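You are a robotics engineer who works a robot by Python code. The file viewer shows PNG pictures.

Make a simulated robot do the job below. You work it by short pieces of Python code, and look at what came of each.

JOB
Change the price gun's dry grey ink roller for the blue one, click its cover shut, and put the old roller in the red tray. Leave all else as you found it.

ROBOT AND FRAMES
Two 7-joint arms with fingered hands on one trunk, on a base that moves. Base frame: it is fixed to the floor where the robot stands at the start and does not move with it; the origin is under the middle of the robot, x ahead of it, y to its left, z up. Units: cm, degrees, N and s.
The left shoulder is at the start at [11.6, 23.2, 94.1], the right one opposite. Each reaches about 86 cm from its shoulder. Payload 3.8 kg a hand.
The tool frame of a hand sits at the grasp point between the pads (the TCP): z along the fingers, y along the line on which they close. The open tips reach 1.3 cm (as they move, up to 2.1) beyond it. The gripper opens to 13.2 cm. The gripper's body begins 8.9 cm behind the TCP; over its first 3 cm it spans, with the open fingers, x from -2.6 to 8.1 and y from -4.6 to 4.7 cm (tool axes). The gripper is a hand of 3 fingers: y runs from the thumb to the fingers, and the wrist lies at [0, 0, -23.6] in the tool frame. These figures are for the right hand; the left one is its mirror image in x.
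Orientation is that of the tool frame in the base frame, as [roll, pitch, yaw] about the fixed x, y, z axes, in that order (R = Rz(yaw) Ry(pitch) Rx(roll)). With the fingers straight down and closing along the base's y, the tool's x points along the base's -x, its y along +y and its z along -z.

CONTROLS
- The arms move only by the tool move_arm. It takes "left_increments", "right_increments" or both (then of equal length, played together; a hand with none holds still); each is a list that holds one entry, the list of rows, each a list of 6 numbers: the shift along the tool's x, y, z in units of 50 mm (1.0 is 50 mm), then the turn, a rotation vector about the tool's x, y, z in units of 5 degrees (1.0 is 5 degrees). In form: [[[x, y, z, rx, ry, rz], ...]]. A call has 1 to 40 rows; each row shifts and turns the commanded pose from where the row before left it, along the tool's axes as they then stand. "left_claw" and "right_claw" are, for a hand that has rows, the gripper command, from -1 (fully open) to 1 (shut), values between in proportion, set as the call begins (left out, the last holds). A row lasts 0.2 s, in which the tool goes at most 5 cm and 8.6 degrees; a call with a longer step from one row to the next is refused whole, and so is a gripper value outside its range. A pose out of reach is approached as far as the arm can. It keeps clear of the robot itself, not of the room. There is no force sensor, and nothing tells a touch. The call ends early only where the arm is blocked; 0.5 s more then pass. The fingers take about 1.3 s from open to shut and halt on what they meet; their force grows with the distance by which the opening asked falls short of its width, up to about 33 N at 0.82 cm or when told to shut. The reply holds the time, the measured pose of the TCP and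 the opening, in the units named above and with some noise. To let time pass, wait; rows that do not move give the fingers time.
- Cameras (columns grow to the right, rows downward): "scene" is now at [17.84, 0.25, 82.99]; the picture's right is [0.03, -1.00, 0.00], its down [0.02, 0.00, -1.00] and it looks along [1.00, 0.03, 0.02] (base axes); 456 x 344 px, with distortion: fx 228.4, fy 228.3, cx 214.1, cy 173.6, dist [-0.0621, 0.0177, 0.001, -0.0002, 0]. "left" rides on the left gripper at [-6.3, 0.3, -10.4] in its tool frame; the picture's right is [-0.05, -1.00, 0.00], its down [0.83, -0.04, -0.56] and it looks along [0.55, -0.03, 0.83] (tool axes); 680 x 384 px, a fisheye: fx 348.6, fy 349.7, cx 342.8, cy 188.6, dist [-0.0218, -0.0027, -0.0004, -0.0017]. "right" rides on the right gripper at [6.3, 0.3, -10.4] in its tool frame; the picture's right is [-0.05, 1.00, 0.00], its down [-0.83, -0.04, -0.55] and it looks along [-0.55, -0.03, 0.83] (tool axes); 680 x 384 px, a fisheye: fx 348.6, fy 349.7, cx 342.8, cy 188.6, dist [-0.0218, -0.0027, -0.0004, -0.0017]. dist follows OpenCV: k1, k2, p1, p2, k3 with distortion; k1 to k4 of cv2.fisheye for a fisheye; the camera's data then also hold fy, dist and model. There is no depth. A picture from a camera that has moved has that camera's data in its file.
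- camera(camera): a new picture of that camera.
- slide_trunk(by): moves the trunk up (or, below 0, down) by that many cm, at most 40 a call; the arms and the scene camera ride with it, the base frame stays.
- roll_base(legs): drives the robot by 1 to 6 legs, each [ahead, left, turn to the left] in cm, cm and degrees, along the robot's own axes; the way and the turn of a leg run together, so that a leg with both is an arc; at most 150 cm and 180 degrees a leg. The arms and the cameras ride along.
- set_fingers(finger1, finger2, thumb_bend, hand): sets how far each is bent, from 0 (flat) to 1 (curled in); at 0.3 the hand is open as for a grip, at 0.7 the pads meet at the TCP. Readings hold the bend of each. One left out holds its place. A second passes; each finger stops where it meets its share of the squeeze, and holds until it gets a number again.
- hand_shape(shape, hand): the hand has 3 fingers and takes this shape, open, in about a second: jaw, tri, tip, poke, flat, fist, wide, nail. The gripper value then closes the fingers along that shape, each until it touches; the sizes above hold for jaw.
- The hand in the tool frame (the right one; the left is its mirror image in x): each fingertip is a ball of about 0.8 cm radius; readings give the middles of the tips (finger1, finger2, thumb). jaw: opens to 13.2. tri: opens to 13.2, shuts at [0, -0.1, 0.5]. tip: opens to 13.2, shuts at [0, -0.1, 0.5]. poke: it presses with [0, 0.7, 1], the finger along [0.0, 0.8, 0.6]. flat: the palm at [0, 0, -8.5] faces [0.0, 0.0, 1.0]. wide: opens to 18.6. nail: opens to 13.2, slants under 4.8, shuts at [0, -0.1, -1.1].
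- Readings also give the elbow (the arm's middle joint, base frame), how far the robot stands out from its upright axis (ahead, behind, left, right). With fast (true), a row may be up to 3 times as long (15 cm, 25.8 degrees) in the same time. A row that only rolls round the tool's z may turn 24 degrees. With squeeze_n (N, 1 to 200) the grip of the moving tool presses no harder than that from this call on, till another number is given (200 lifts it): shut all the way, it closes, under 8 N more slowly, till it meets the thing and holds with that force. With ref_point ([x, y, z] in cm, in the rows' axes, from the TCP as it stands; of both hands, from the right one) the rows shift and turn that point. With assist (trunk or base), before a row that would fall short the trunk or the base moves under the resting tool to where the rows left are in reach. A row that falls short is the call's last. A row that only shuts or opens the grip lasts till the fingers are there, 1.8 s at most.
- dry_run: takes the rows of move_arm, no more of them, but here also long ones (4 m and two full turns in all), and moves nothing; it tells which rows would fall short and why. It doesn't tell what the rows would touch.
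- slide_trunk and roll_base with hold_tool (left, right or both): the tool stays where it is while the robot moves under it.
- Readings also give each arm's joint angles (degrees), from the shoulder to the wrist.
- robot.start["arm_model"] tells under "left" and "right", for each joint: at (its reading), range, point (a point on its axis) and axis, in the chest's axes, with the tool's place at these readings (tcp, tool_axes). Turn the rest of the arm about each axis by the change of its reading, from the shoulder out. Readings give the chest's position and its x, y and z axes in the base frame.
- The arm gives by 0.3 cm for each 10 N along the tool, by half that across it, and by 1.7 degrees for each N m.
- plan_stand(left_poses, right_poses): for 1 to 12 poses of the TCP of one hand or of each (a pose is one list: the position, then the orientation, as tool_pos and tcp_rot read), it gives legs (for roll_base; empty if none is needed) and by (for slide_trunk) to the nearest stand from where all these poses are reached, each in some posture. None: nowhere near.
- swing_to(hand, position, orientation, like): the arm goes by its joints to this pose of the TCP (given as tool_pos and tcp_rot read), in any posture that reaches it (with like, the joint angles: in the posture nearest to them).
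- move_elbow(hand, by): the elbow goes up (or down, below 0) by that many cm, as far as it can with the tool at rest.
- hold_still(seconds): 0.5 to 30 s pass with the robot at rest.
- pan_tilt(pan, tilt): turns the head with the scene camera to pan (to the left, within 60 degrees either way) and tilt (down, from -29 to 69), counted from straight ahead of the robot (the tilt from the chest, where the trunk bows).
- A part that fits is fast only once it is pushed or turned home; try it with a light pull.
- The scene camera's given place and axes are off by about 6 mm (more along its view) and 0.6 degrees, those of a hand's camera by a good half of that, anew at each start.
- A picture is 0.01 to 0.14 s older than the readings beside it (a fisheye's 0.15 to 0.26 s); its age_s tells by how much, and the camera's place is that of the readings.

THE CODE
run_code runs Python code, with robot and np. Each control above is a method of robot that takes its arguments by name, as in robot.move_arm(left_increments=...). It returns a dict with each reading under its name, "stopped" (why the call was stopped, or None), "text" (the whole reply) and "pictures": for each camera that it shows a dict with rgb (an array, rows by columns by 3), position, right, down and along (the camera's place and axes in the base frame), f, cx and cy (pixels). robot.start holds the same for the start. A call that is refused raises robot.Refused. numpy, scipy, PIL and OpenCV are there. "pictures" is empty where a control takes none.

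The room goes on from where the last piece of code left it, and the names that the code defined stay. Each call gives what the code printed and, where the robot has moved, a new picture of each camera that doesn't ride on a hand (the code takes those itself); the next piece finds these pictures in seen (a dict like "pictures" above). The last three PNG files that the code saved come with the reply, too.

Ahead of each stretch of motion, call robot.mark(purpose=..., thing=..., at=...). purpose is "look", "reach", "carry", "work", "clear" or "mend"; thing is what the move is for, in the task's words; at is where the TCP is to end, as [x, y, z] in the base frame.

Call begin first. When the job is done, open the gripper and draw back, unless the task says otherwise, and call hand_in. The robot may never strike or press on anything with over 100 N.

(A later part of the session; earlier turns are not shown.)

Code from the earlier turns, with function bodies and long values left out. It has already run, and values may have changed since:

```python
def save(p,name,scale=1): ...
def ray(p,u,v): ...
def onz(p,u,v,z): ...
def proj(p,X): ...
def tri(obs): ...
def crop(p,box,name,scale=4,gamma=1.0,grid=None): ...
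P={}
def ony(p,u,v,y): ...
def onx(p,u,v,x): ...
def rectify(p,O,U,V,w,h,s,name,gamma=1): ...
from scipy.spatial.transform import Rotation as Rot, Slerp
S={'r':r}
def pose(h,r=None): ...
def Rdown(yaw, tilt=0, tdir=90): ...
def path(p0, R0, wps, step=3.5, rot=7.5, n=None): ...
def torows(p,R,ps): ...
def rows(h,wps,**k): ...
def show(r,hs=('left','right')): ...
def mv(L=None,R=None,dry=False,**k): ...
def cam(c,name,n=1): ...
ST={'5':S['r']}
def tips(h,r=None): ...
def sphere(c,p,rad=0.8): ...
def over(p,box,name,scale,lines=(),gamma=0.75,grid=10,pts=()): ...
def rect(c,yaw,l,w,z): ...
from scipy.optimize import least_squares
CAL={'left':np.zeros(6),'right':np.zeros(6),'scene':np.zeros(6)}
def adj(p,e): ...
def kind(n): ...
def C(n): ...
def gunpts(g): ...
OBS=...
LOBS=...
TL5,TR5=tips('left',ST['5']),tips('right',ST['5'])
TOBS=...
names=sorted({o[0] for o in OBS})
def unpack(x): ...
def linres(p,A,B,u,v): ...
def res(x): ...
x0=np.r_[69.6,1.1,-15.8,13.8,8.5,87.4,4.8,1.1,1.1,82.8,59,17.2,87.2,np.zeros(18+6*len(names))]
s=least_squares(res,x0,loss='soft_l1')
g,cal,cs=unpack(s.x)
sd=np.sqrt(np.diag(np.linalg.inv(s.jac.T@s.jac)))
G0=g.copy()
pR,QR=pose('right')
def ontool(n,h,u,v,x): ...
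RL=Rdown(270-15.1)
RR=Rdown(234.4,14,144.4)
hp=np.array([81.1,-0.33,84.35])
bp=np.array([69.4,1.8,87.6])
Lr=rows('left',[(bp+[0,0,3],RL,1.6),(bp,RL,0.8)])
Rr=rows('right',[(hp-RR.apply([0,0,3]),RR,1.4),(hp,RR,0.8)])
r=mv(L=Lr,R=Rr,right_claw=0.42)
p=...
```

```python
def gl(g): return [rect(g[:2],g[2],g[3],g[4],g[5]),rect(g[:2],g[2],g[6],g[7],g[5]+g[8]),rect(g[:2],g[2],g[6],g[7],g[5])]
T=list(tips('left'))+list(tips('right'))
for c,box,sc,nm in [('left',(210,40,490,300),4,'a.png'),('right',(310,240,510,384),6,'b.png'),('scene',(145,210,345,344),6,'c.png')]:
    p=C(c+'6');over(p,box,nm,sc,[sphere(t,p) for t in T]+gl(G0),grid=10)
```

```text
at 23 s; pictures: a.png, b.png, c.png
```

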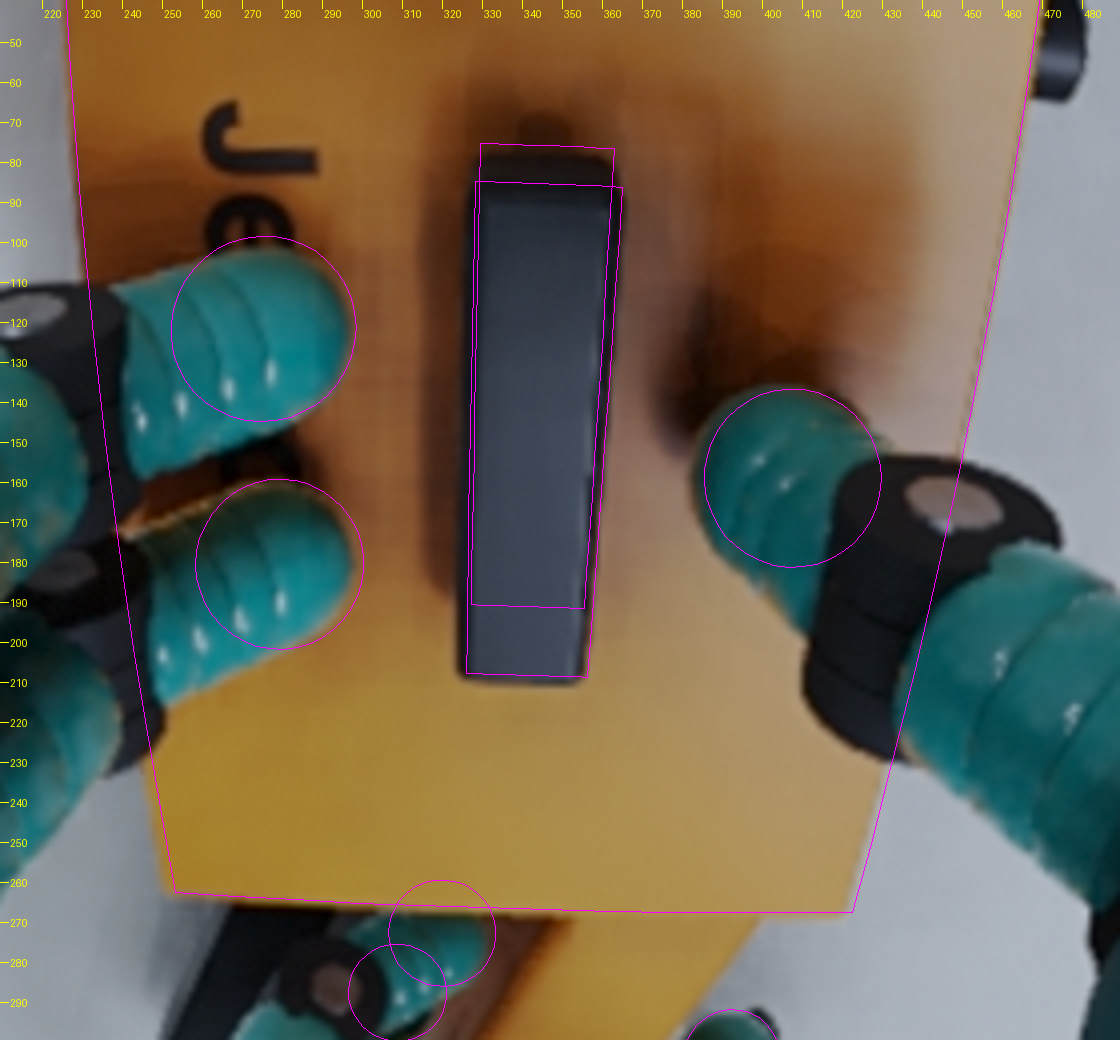

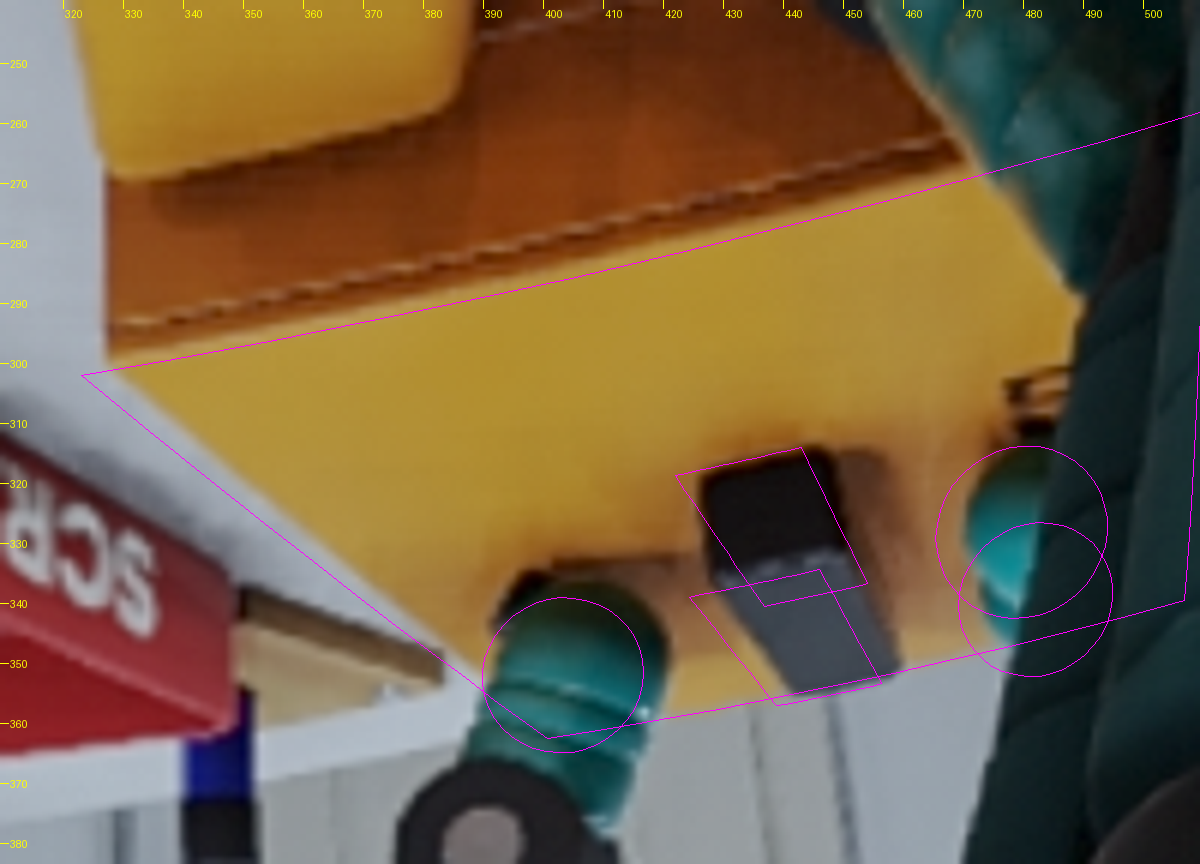

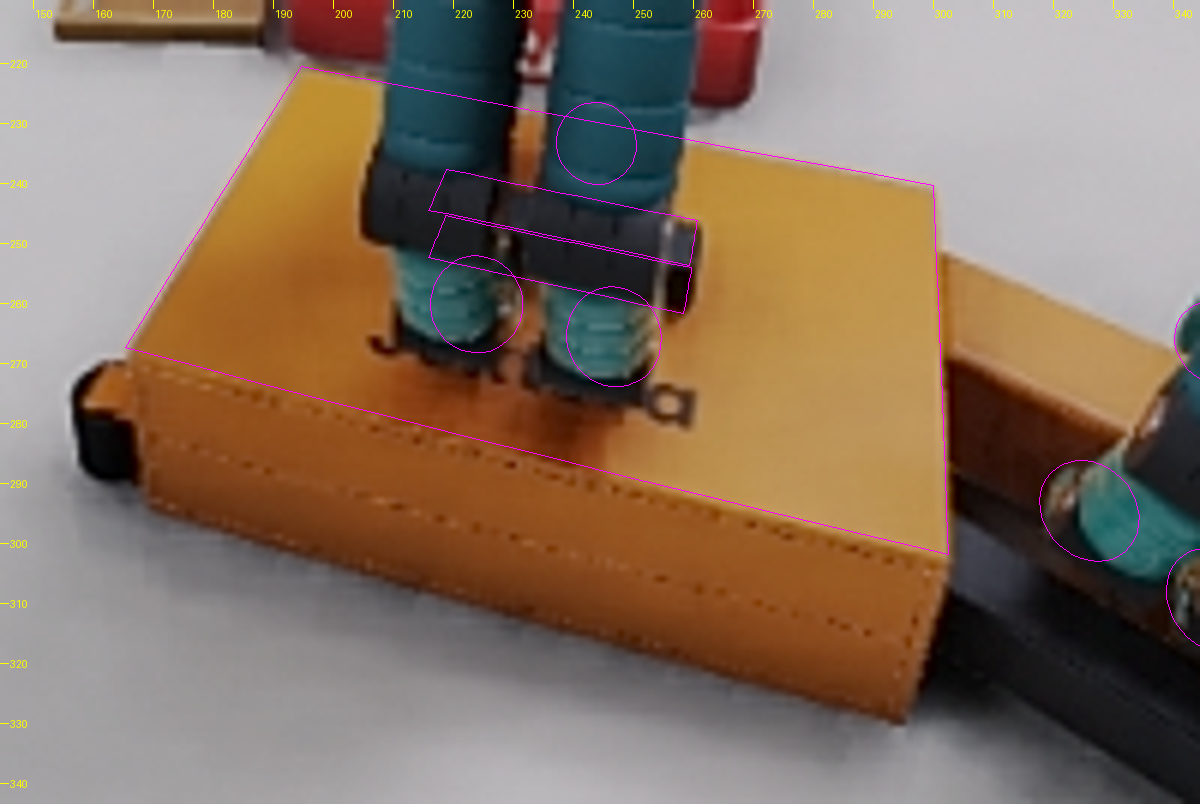

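```python
robot.mark(purpose='reach',thing="price gun's handle and cover bar",at=[69.5,1.7,87.45])
r=mv(L=[[0,0,0.17/5,0,0,0]],R=[[0.]*6],right_claw=1)
print(r['right_fingertips'])
r=mv(L=[[0.]*6],left_claw=1)
show(r);print(r['left_fingertips'],r['right_fingertips'])
ST['7']=r
for c in ['left','right','scene']:
    p=cam(c,c+'7',3);save(p,c+'.png',2 if c!='scene' else 3)
```

```text
t 24.2 stopped None
left [69.58, 1.66, 87.62] [-179.8, 0.0, -15.3] w 2.96 q [98.0, 31.0, -90.5, 96.5, -89.1, 72.5, 71.1] elb [41.5, -3.08, 120.4]
right [81.14, -0.43, 84.35] [-179.8, 13.9, -35.7] w 2.67 q [82.6, 61.3, -89.9, 121.8, 70.6, -57.6, -62.5] elb [112.26, -11.98, 117.95]
[[1.18, 2.08, 0.47], [-1.2, 2.09, 0.53], [-0.02, -2.26, 0.43]]
t 24.9 stopped None
left [69.73, 1.92, 87.85] [-179.2, 0.0, -15.2] w 1.75 q [98.1, 31.1, -90.5, 96.6, -89.6, 72.3, 71.4] elb [41.5, -3.08, 120.4]
t 24.9 stopped None
left [69.73, 1.92, 87.85] [-179.2, 0.0, -15.2] w 1.75 q [98.1, 31.1, -90.5, 96.6, -89.6, 72.3, 71.4] elb [41.5, -3.08, 120.4]
right [81.2, -0.42, 84.18] [-179.9, 13.8, -35.6] w 2.56 q [82.6, 61.3, -90.0, 121.8, 70.6, -57.5, -62.6] elb [112.51, -11.94, 117.92]
[[-1.19, 1.6, 0.52], [1.23, 1.63, 0.5], [-0.03, -2.02, 0.48]] [[1.22, 1.88, 0.49], [-1.18, 2.03, 0.51], [-0.05, -1.96, 0.34]]
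at 25 s; pictures: scene, left.png, right.png, scene.png
```

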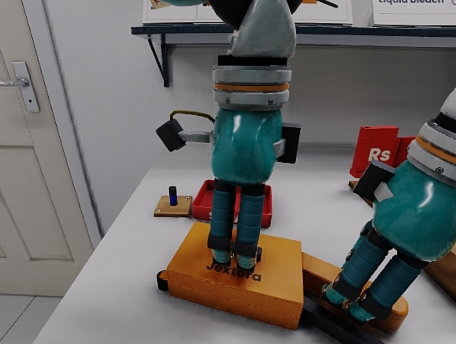

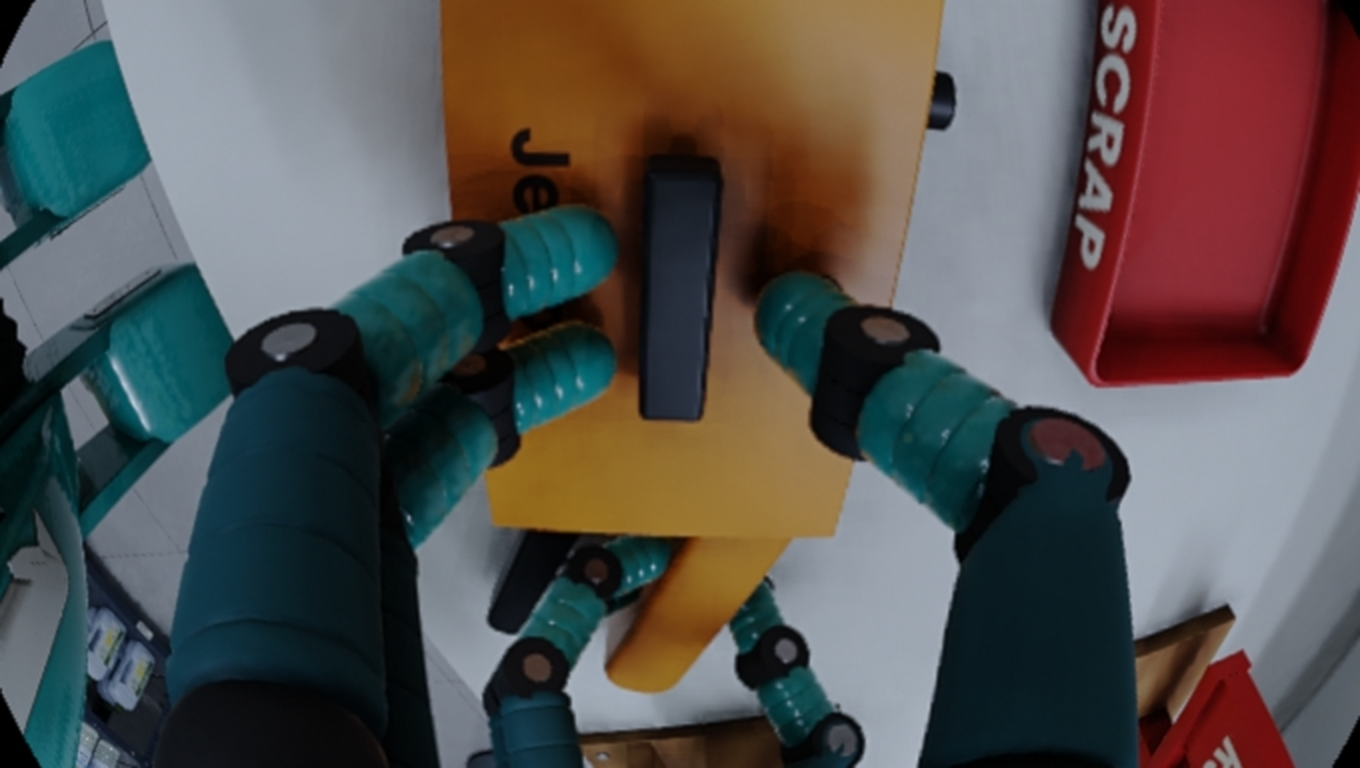

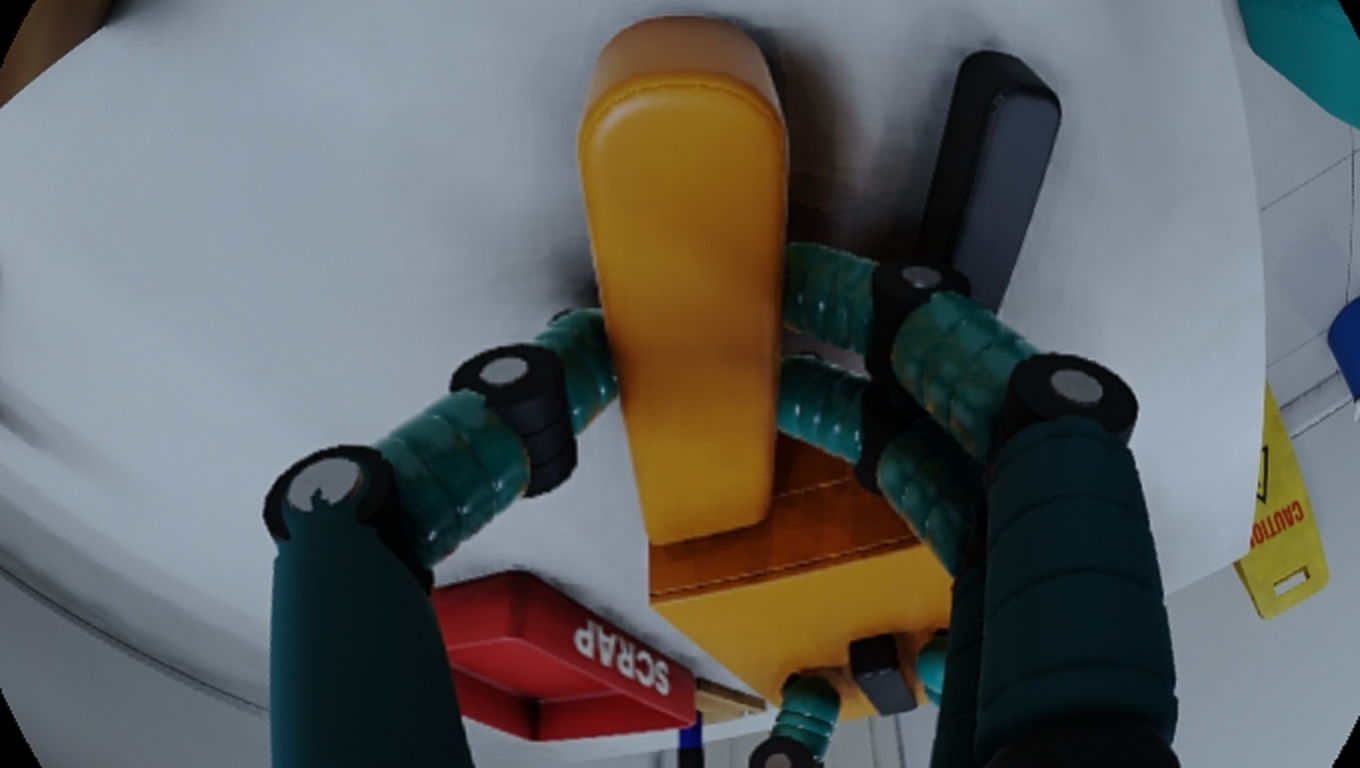

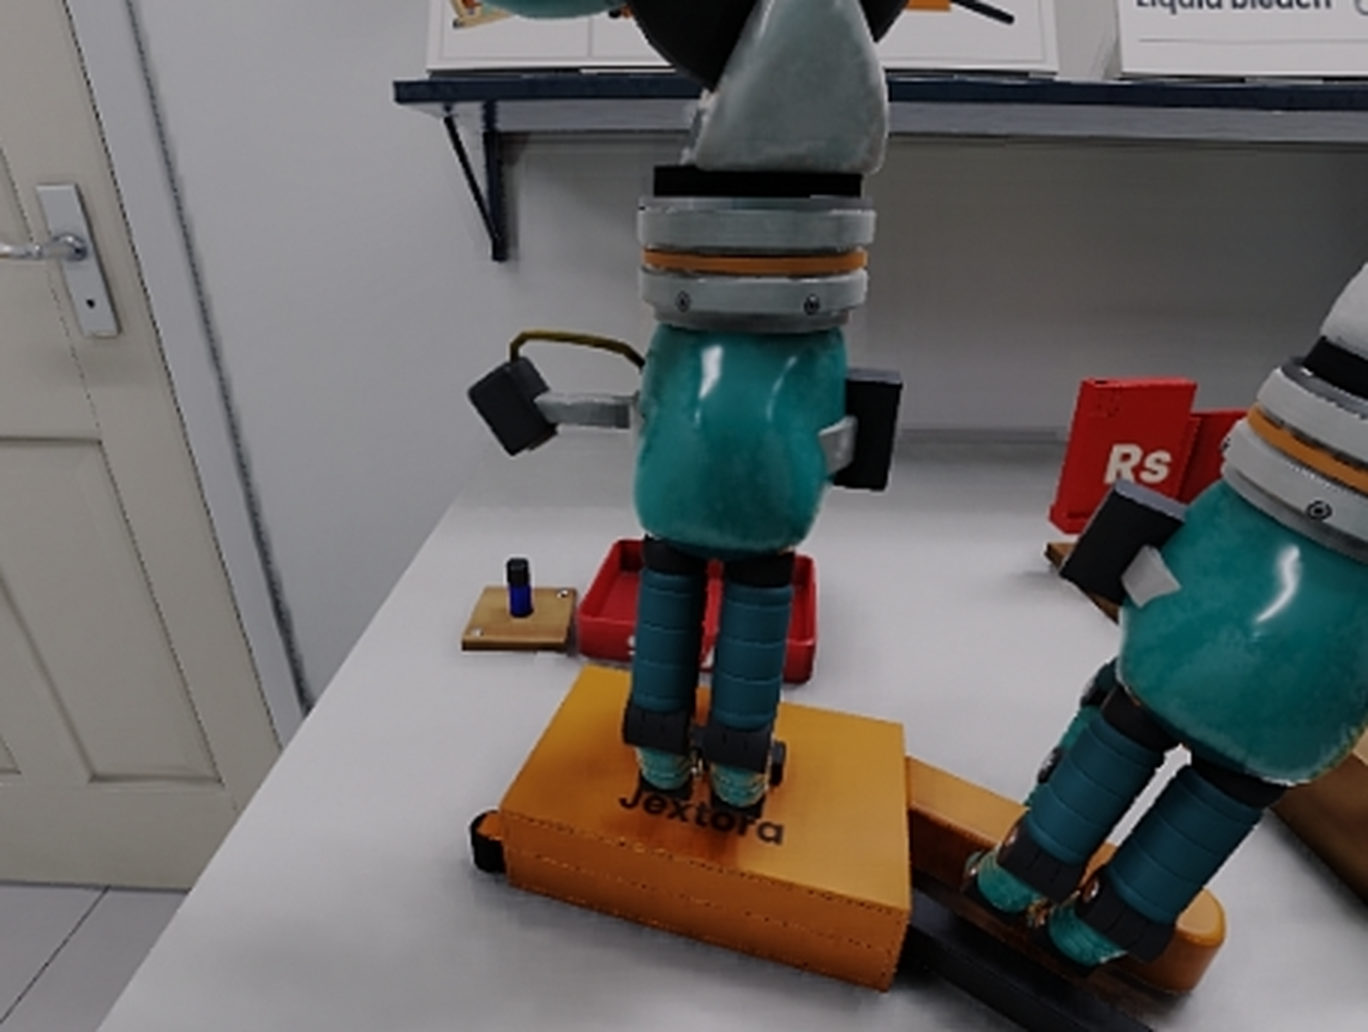

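```python
r=robot.hold_still(seconds=0.5);S['r']=r;show(r);print(r['left_fingertips'],r['left_bend'])
ST['7']=r
for c in ['left','right','scene']: p=cam(c,c+'7',3)
crop(P['left7'],(210,40,490,300),'a.png',4,0.6,10)
crop(P['right7'],(380,290,500,384),'b.png',10,0.6,10)
```

```text
t 25.4 stopped None
left [69.73, 1.87, 87.84] [-179.3, 0.0, -15.4] w 1.13 q [98.1, 31.1, -90.5, 96.6, -89.5, 72.3, 71.4] elb [41.5, -3.08, 120.4]
right [81.2, -0.4, 84.18] [-179.9, 13.9, -35.6] w 2.56 q [82.6, 61.3, -89.9, 121.8, 70.6, -57.5, -62.6] elb [112.47, -11.91, 117.75]
[[-1.19, 1.6, 0.52], [1.23, 1.63, 0.5], [-0.01, -1.39, 0.55]] [0.65, 0.65, 0.68]
at 25 s; pictures: scene, a.png, b.png
```

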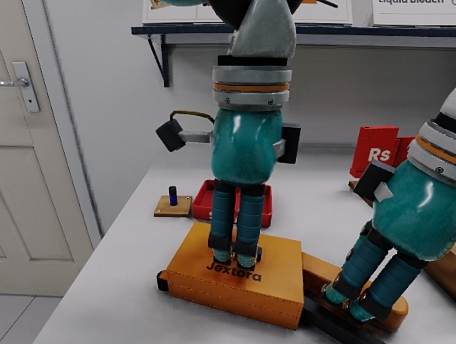

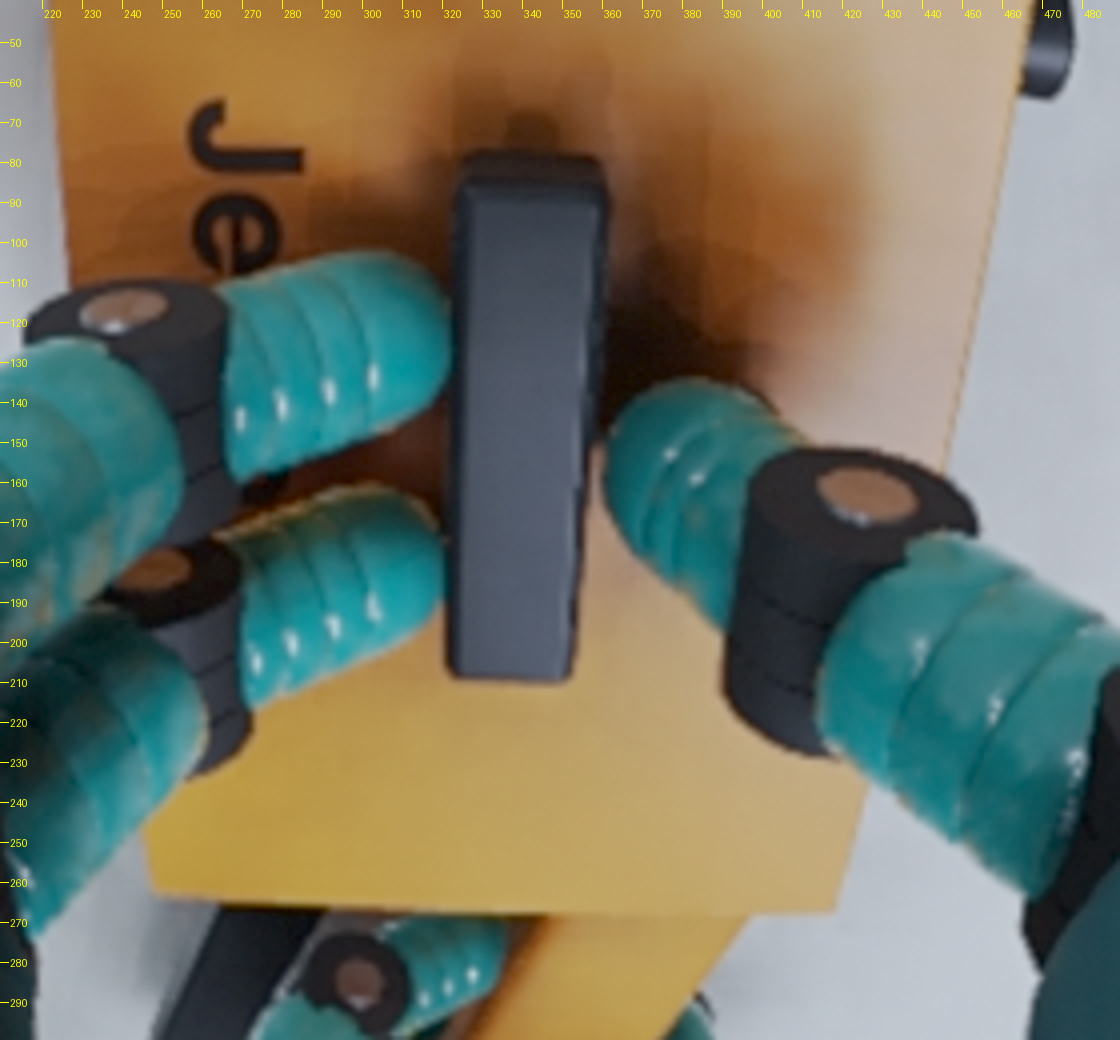

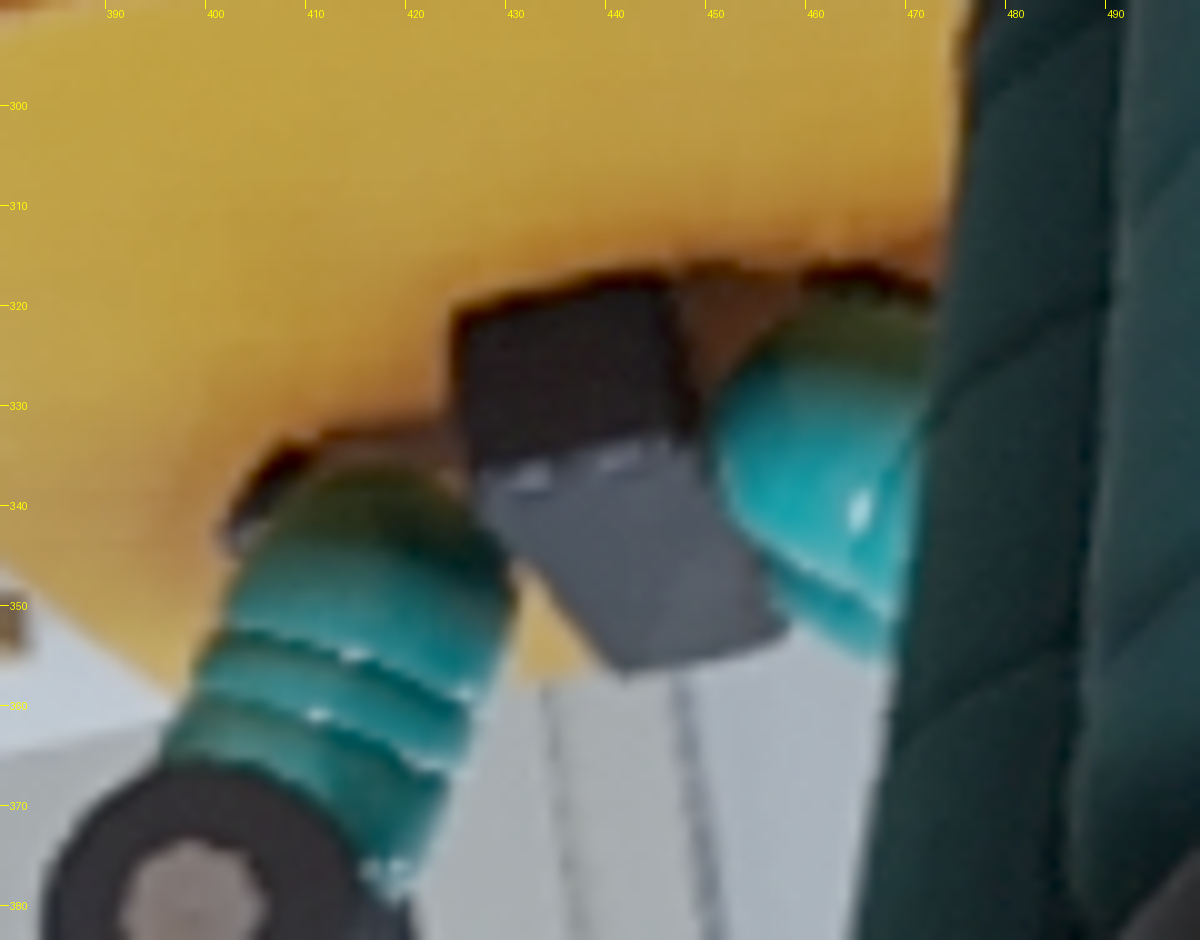

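```python
robot.mark(purpose='work',thing="price gun's cover",at=[69.6,1.8,90.0])
up=QL=pose('left')[1].inv().apply([0,0,1.])
r=mv(L=[[0.]*6]+[list(up*0.32/5)+[0,0,0] for _ in range(8)])
show(r,['right']);print(r['left_fingertips'],r['right_fingertips'])
ST['8']=r
for c in ['left','right','scene']:
    p=cam(c,c+'8',3);save(p,c+'.png',2 if c!='scene' else 3)
```

```text
t 27.5 stopped None
left [69.54, 1.54, 89.93] [-179.9, 0.1, -15.3] w 0.87 q [99.8, 32.4, -89.1, 97.9, -87.2, 74.2, 71.2] elb [41.13, -3.16, 121.47]
t 27.5 stopped None
right [81.2, -0.19, 84.33] [-179.7, 13.9, -35.6] w 2.55 q [82.6, 61.4, -89.9, 121.7, 70.6, -57.5, -62.7] elb [112.53, -11.89, 118.05]
[[-1.19, 1.54, 0.51], [1.13, 1.54, 0.47], [0.03, -0.83, 0.26]] [[1.22, 1.88, 0.49], [-1.18, 2.03, 0.51], [-0.05, -1.96, 0.34]]
at 28 s; pictures: scene, left.png, right.png, scene.png
```

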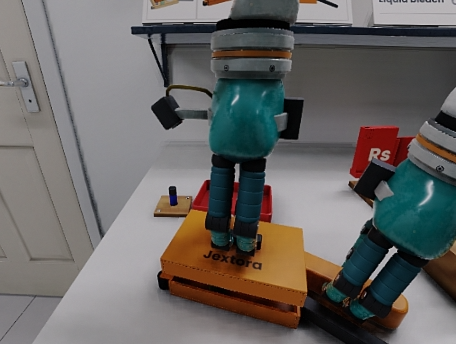

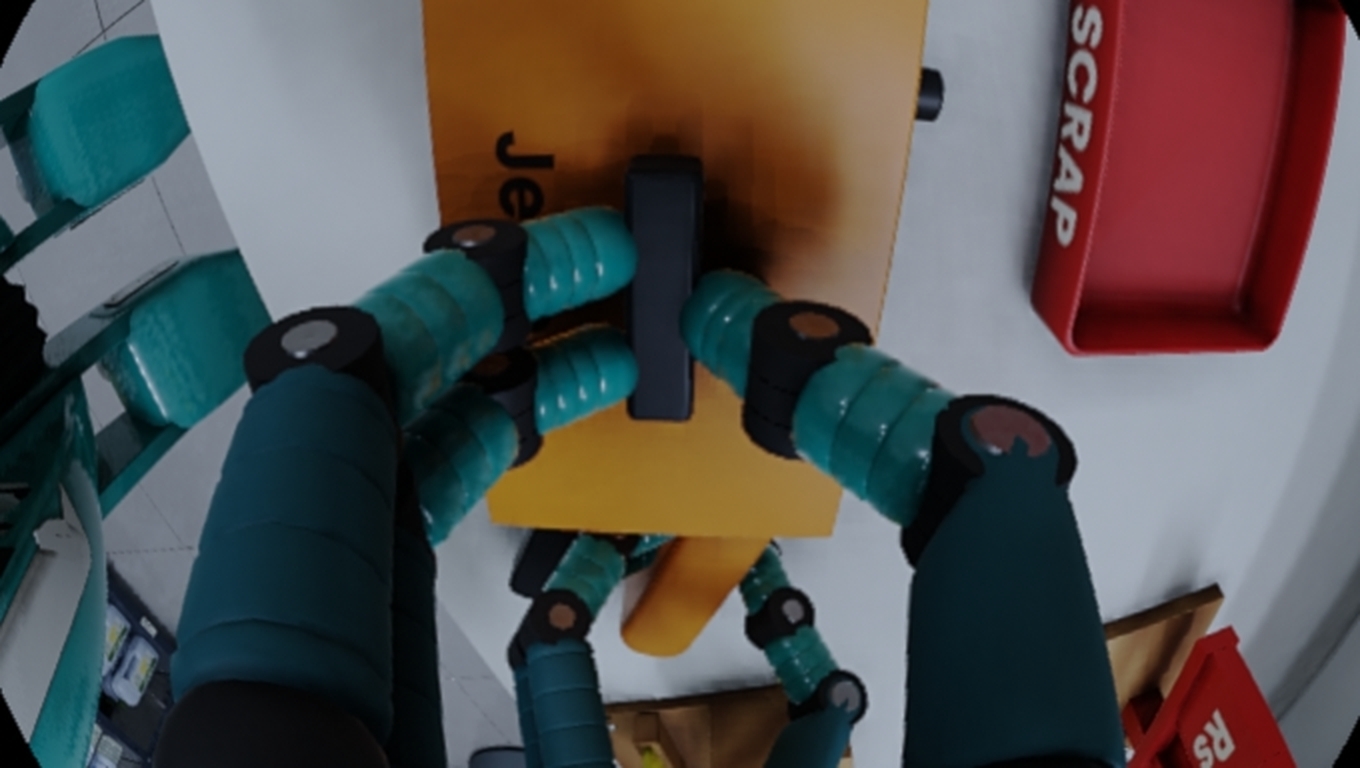

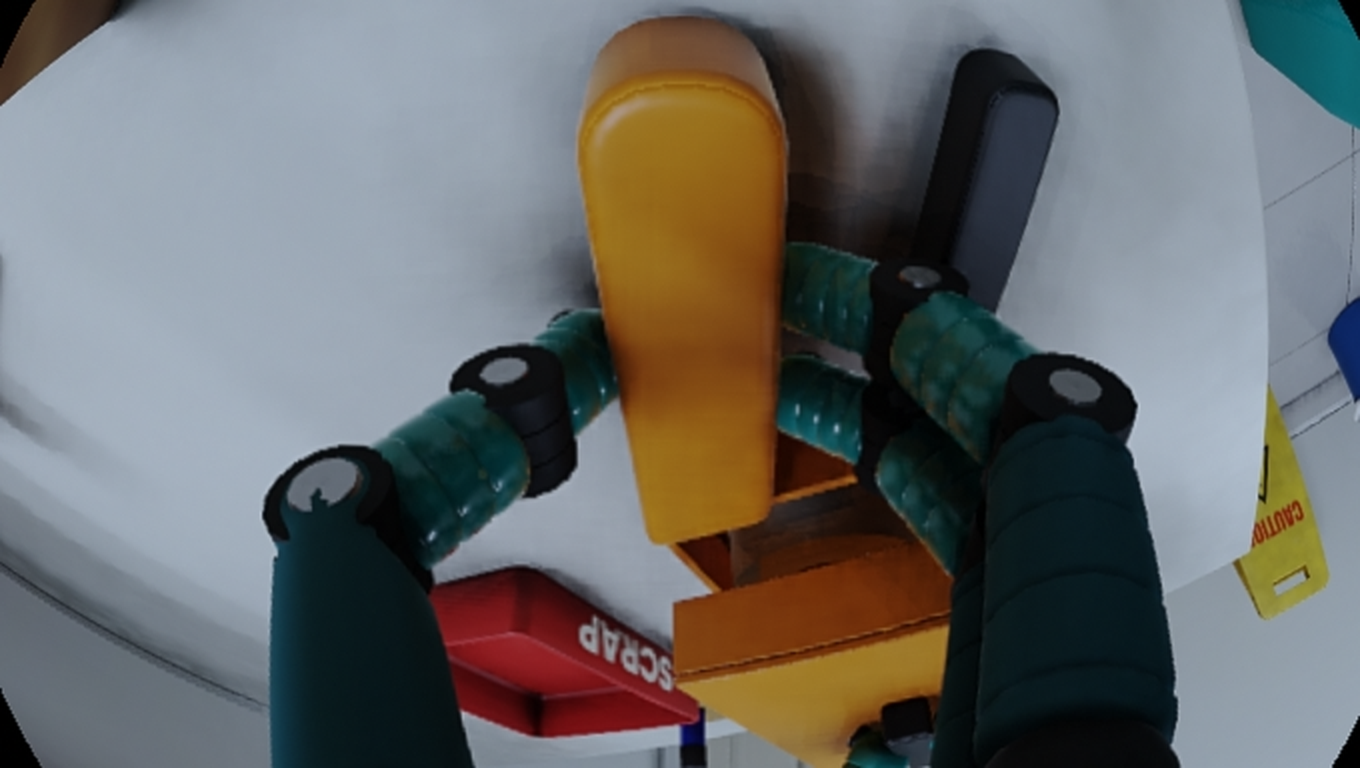

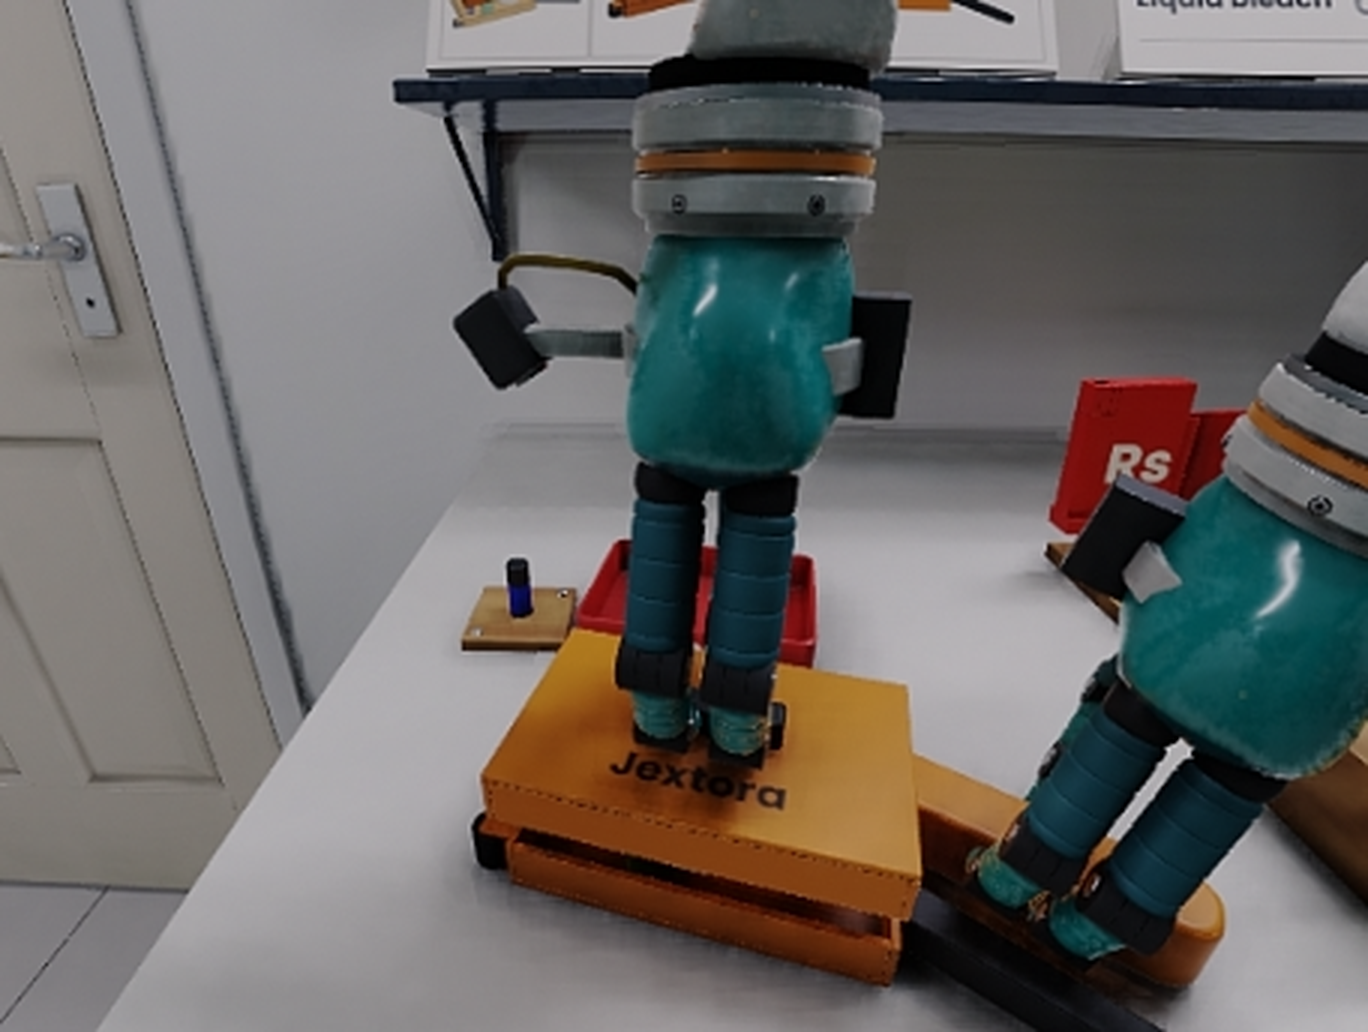

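```python
p=C('right1');print('table',onz(p,380,83,82),onz(p,377,380,82),onz(p,600,88,82))
p=C('scene5');print('edge',[onz(p,*c,82) for c in [(36,342),(155,163)]],'nose',onz(p,158,275,83.9))
crop(P['scene8'],(145,200,325,344),'a.png',7,0.7,10)
crop(P['right8'],(310,220,510,384),'b.png',6,0.6,10)
crop(P['left8'],(200,0,490,300),'c.png',4,0.6,10)
```

```text
table [ 49.65 -12.9   82.  ] [154.09 -12.03  82.  ] [48.7  33.32 82.  ]
edge [array([49.94, -6.39, 82.  ]), array([49.8 , 37.69, 82.  ])] nose [60.33  0.39 83.9 ]
at 28 s; pictures: a.png, b.png, c.png
```

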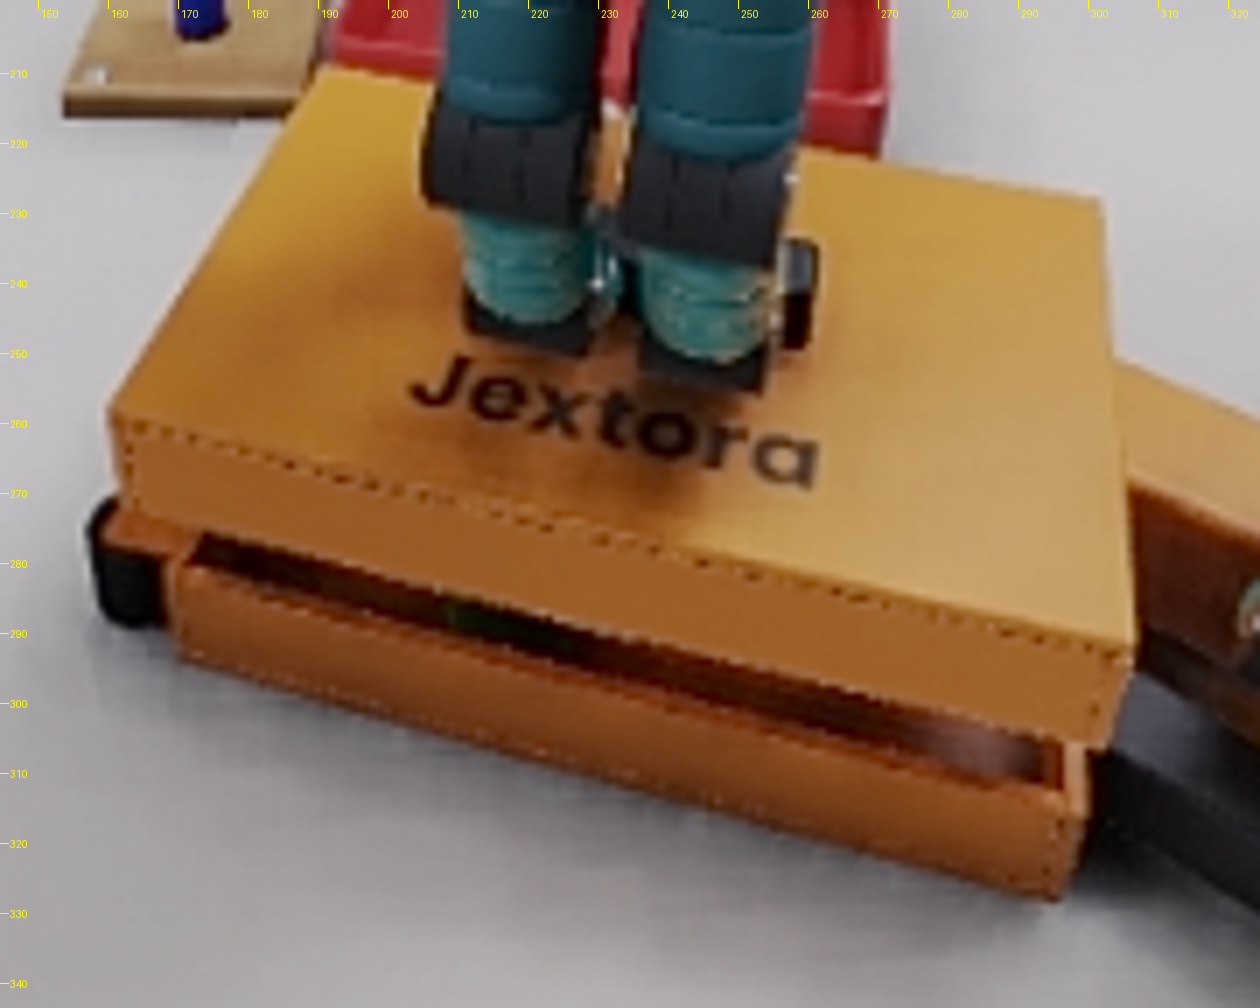

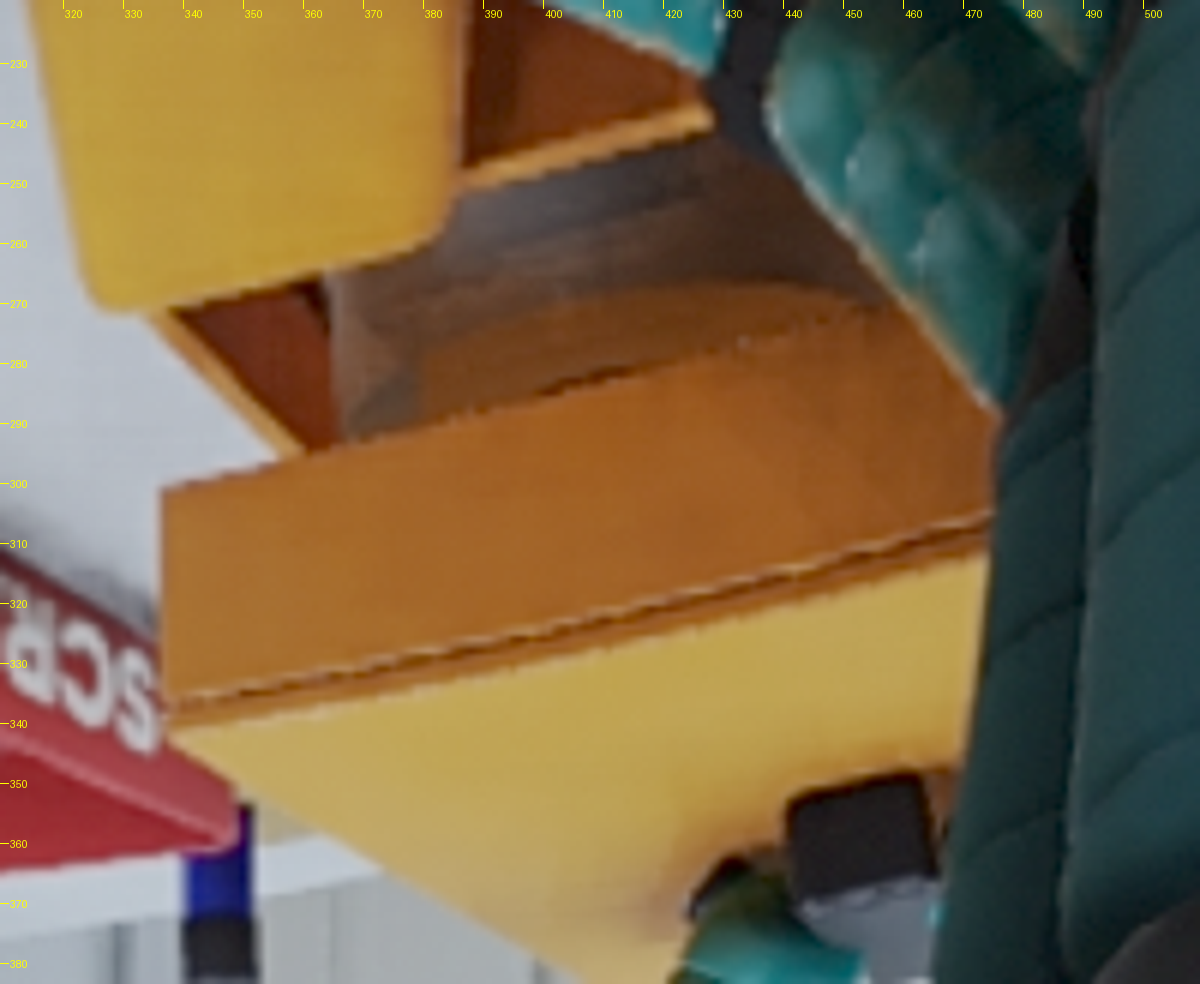

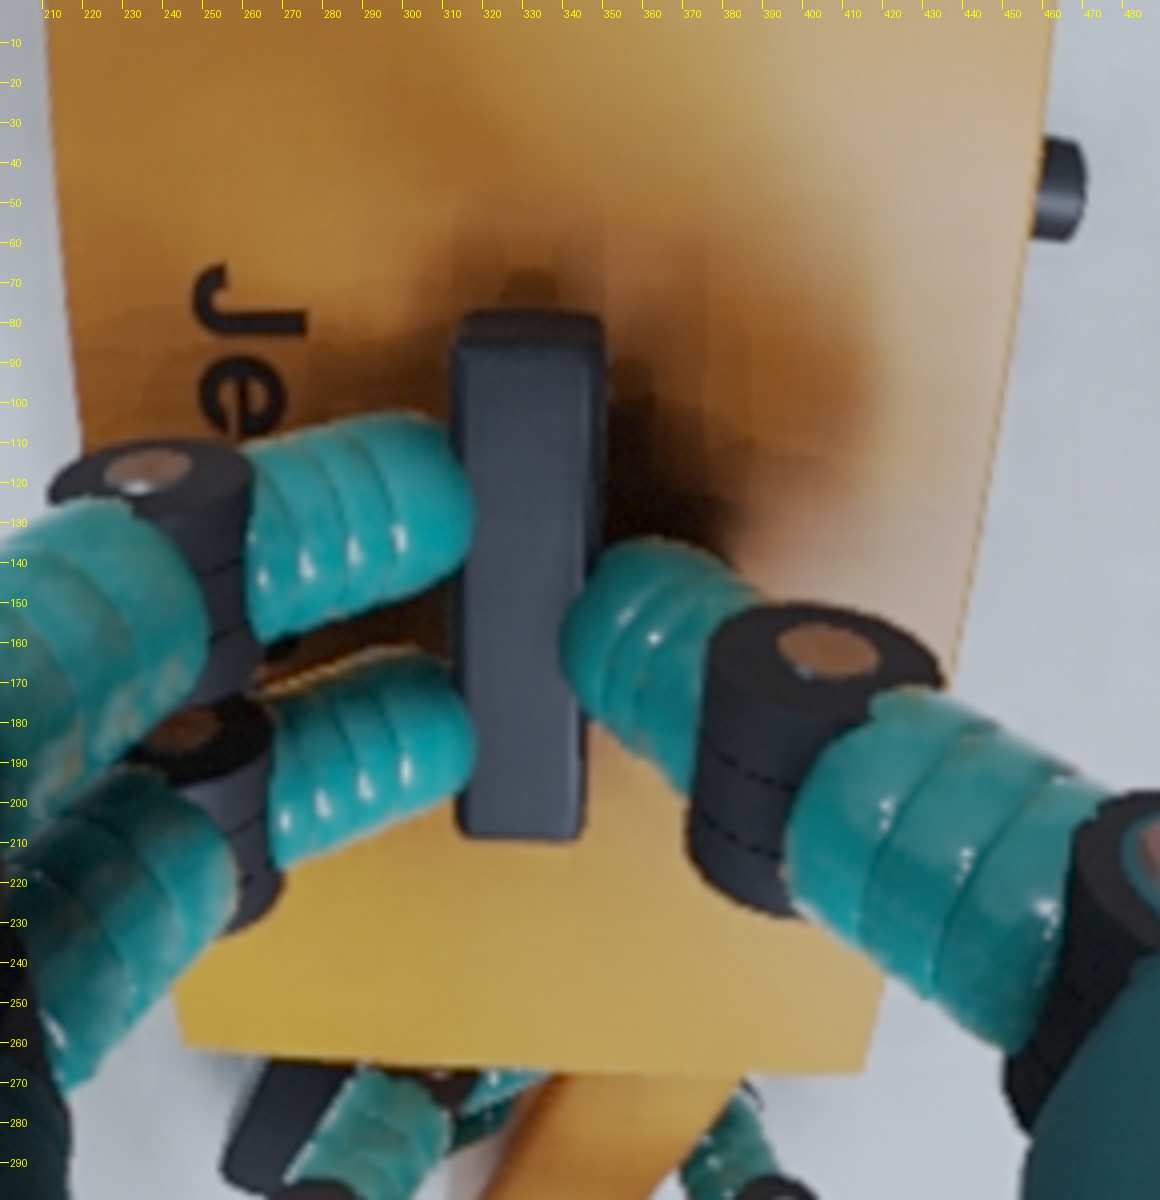

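```python
LW=(13.87,8.56)
def boxpts(x,h=2.2):
    R=Rot.from_euler('xyz',x[3:6],degrees=True);D={}
    for n,(i,j) in dict(FL=(-1,-1),BL=(-1,1),BR=(1,1),FR=(1,-1)).items():
        D[n]=x[:3]+R.apply([i*LW[0]/2,j*LW[1]/2,0]);D['o'+n]=x[:3]+R.apply([i*LW[0]/2,j*LW[1]/2,-h])
        D['b'+n]=x[:3]+R.apply([i*2.43,j*.585,1.19])
    return D
def fitbox(obs,lobs=(),x0=(69.4,1.8,88,0,0,-15),fit_h=False,flat=False,verbose=True):
    ns=sorted({o[0] for o in list(obs)+list(lobs)})
    def f(x):
        D=boxpts(x,x[6]);cs={n:adj(P[n],CAL[kind(n)]+x[7+6*i:13+6*i]) for i,n in enumerate(ns)};out=[]
        for n,k,u,v in obs: out+=list((proj(cs[n],D[k])[0]-[u,v])/.7)
        for n,a,b,u,v in lobs: out.append(linres(cs[n],D[a],D[b],u,v)/.7)
        out+=list((x[7:].reshape(-1,6)/[.08,.08,.08,.12,.12,.12]).ravel());out.append((x[6]-2.2)/(1 if fit_h else .01))
        if flat: out+=[x[3]/.05,x[4]/.05]
        return np.array(out)
    s=least_squares(f,np.r_[x0,2.2,np.zeros(6*len(ns))],loss='soft_l1')
    if verbose: print(s.x[:7],'cost',round(s.cost,1),np.abs(s.fun).max().round(1))
    return s.x[:7]
x=fitbox([('scene8','FL',159.7,257.7),('scene8','BL',190,209),('scene8','BR',301.7,228),('scene8','FR',306.8,291.5),('scene8','oFL',163,272),('scene8','oFR',302,307),
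 ('right8','BR',336.3,342),('right8','oBR',336.3,301),('left8','FR',245.2,260.6),('left8','BR',415,267.3)],
 [('left8','FL','FR',210.8,0),('left8','FL','FR',219.7,105),('left8','BL','BR',463.2,0),('left8','BL','BR',440,150),('right8','FR','BR',474,311),('right8','BL','BR',405,382)],fit_h=True)
print({k:v for k,v in boxpts(x,x[6]).items() if k[0]=='o'}); p_,Q_=pose('left');print(x[:3]-p_)
```

```text
[ 69.21   1.34  88.26   1.49   0.64 -14.28   2.04] cost 8.8 2.0
{'oFL': array([61.43, -1.04, 86.19]), 'oBL': array([63.54,  7.26, 86.41]), 'oBR': array([76.98,  3.84, 86.25]), 'oFR': array([74.87, -4.46, 86.03])}
[-0.33 -0.2  -1.67]
at 28 s; pictures: none, as the robot has not moved
```

```python
def flow(h,wps,vmax=3.0,v0=0.7,v1=0.5,acc=0.9,rad=2.0,rot=7.0,start=None):
    # smooth path through waypoints (pos,Rot or None); corners rounded; speeds in cm per row
    p,R=start or pose(h);ps=[p];Rs=[R]
    for w in wps: ps.append(np.array(w[0],float));Rs.append(w[1] if w[1] is not None else Rs[-1])
    ps=np.array(ps);seg=np.maximum(np.linalg.norm(np.diff(ps,axis=0),axis=1),1e-3);s=np.r_[0,np.cumsum(seg)]
    t=np.linspace(0,s[-1],1500);X=np.stack([np.interp(t,s,ps[:,i]) for i in range(3)],1)
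    for i in range(1,len(ps)-1):
        d=min(rad,seg[i-1]/2,seg[i]/2);m=np.abs(t-s[i])<d;u=((t[m]-s[i]+d)/(2*d))[:,None]
        a=ps[i]+(ps[i-1]-ps[i])*d/seg[i-1];b=ps[i]+(ps[i+1]-ps[i])*d/seg[i]
        X[m]=(1-u)**2*a+2*u*(1-u)*ps[i]+u*u*b
    Q=Slerp(s,Rot.concatenate(Rs))(np.clip(t,0,s[-1]))
    dl=np.linalg.norm(np.diff(X,axis=0),axis=1);da=np.degrees((Q[:-1].inv()*Q[1:]).magnitude());l=np.cumsum(dl)
    v=np.minimum(vmax,np.minimum(np.sqrt(v0**2+2*acc*l),np.sqrt(v1**2+2*acc*.5*(l[-1]-l))))
    T=np.r_[0,np.cumsum(np.maximum(dl/v,da/rot))];n=max(1,int(np.ceil(T[-1])))
    idx=[int(np.argmin(np.abs(T-T[-1]*k/n))) for k in range(1,n+1)];idx[-1]=len(t)-1
    return torows(p,R,[(X[i],Q[i]) for i in idx])
RC=Rdown(270-4.5)
cp=np.array([57.9,-7.1,85.7])
robot.mark(purpose='carry',thing="price gun's cover",at=list(cp))
Lr=flow('left',[([69.54,1.54,92],None),([57.9,-7.1,91.5],RC),(cp,RC)],vmax=2.0,v1=0.3,acc=0.5)
print(len(Lr))
r=mv(L=Lr);print(r['left_fingertips'])
ST['9']=r
for c in ['left','right','scene']:
    p=cam(c,c+'9',3);save(p,c+'.png',2 if c!='scene' else 3)
```

```text
15
t 30.7 stopped None
left [57.82, -7.05, 86.04] [-179.9, 0.0, -4.6] w 0.88 q [92.8, 51.6, -94.7, 127.4, -100.5, 69.6, 93.3] elb [30.01, -6.1, 120.76]
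[[-1.19, 1.54, 0.51], [1.13, 1.54, 0.47], [0.03, -0.83, 0.26]]
at 31 s; pictures: scene, left.png, right.png, scene.png
```

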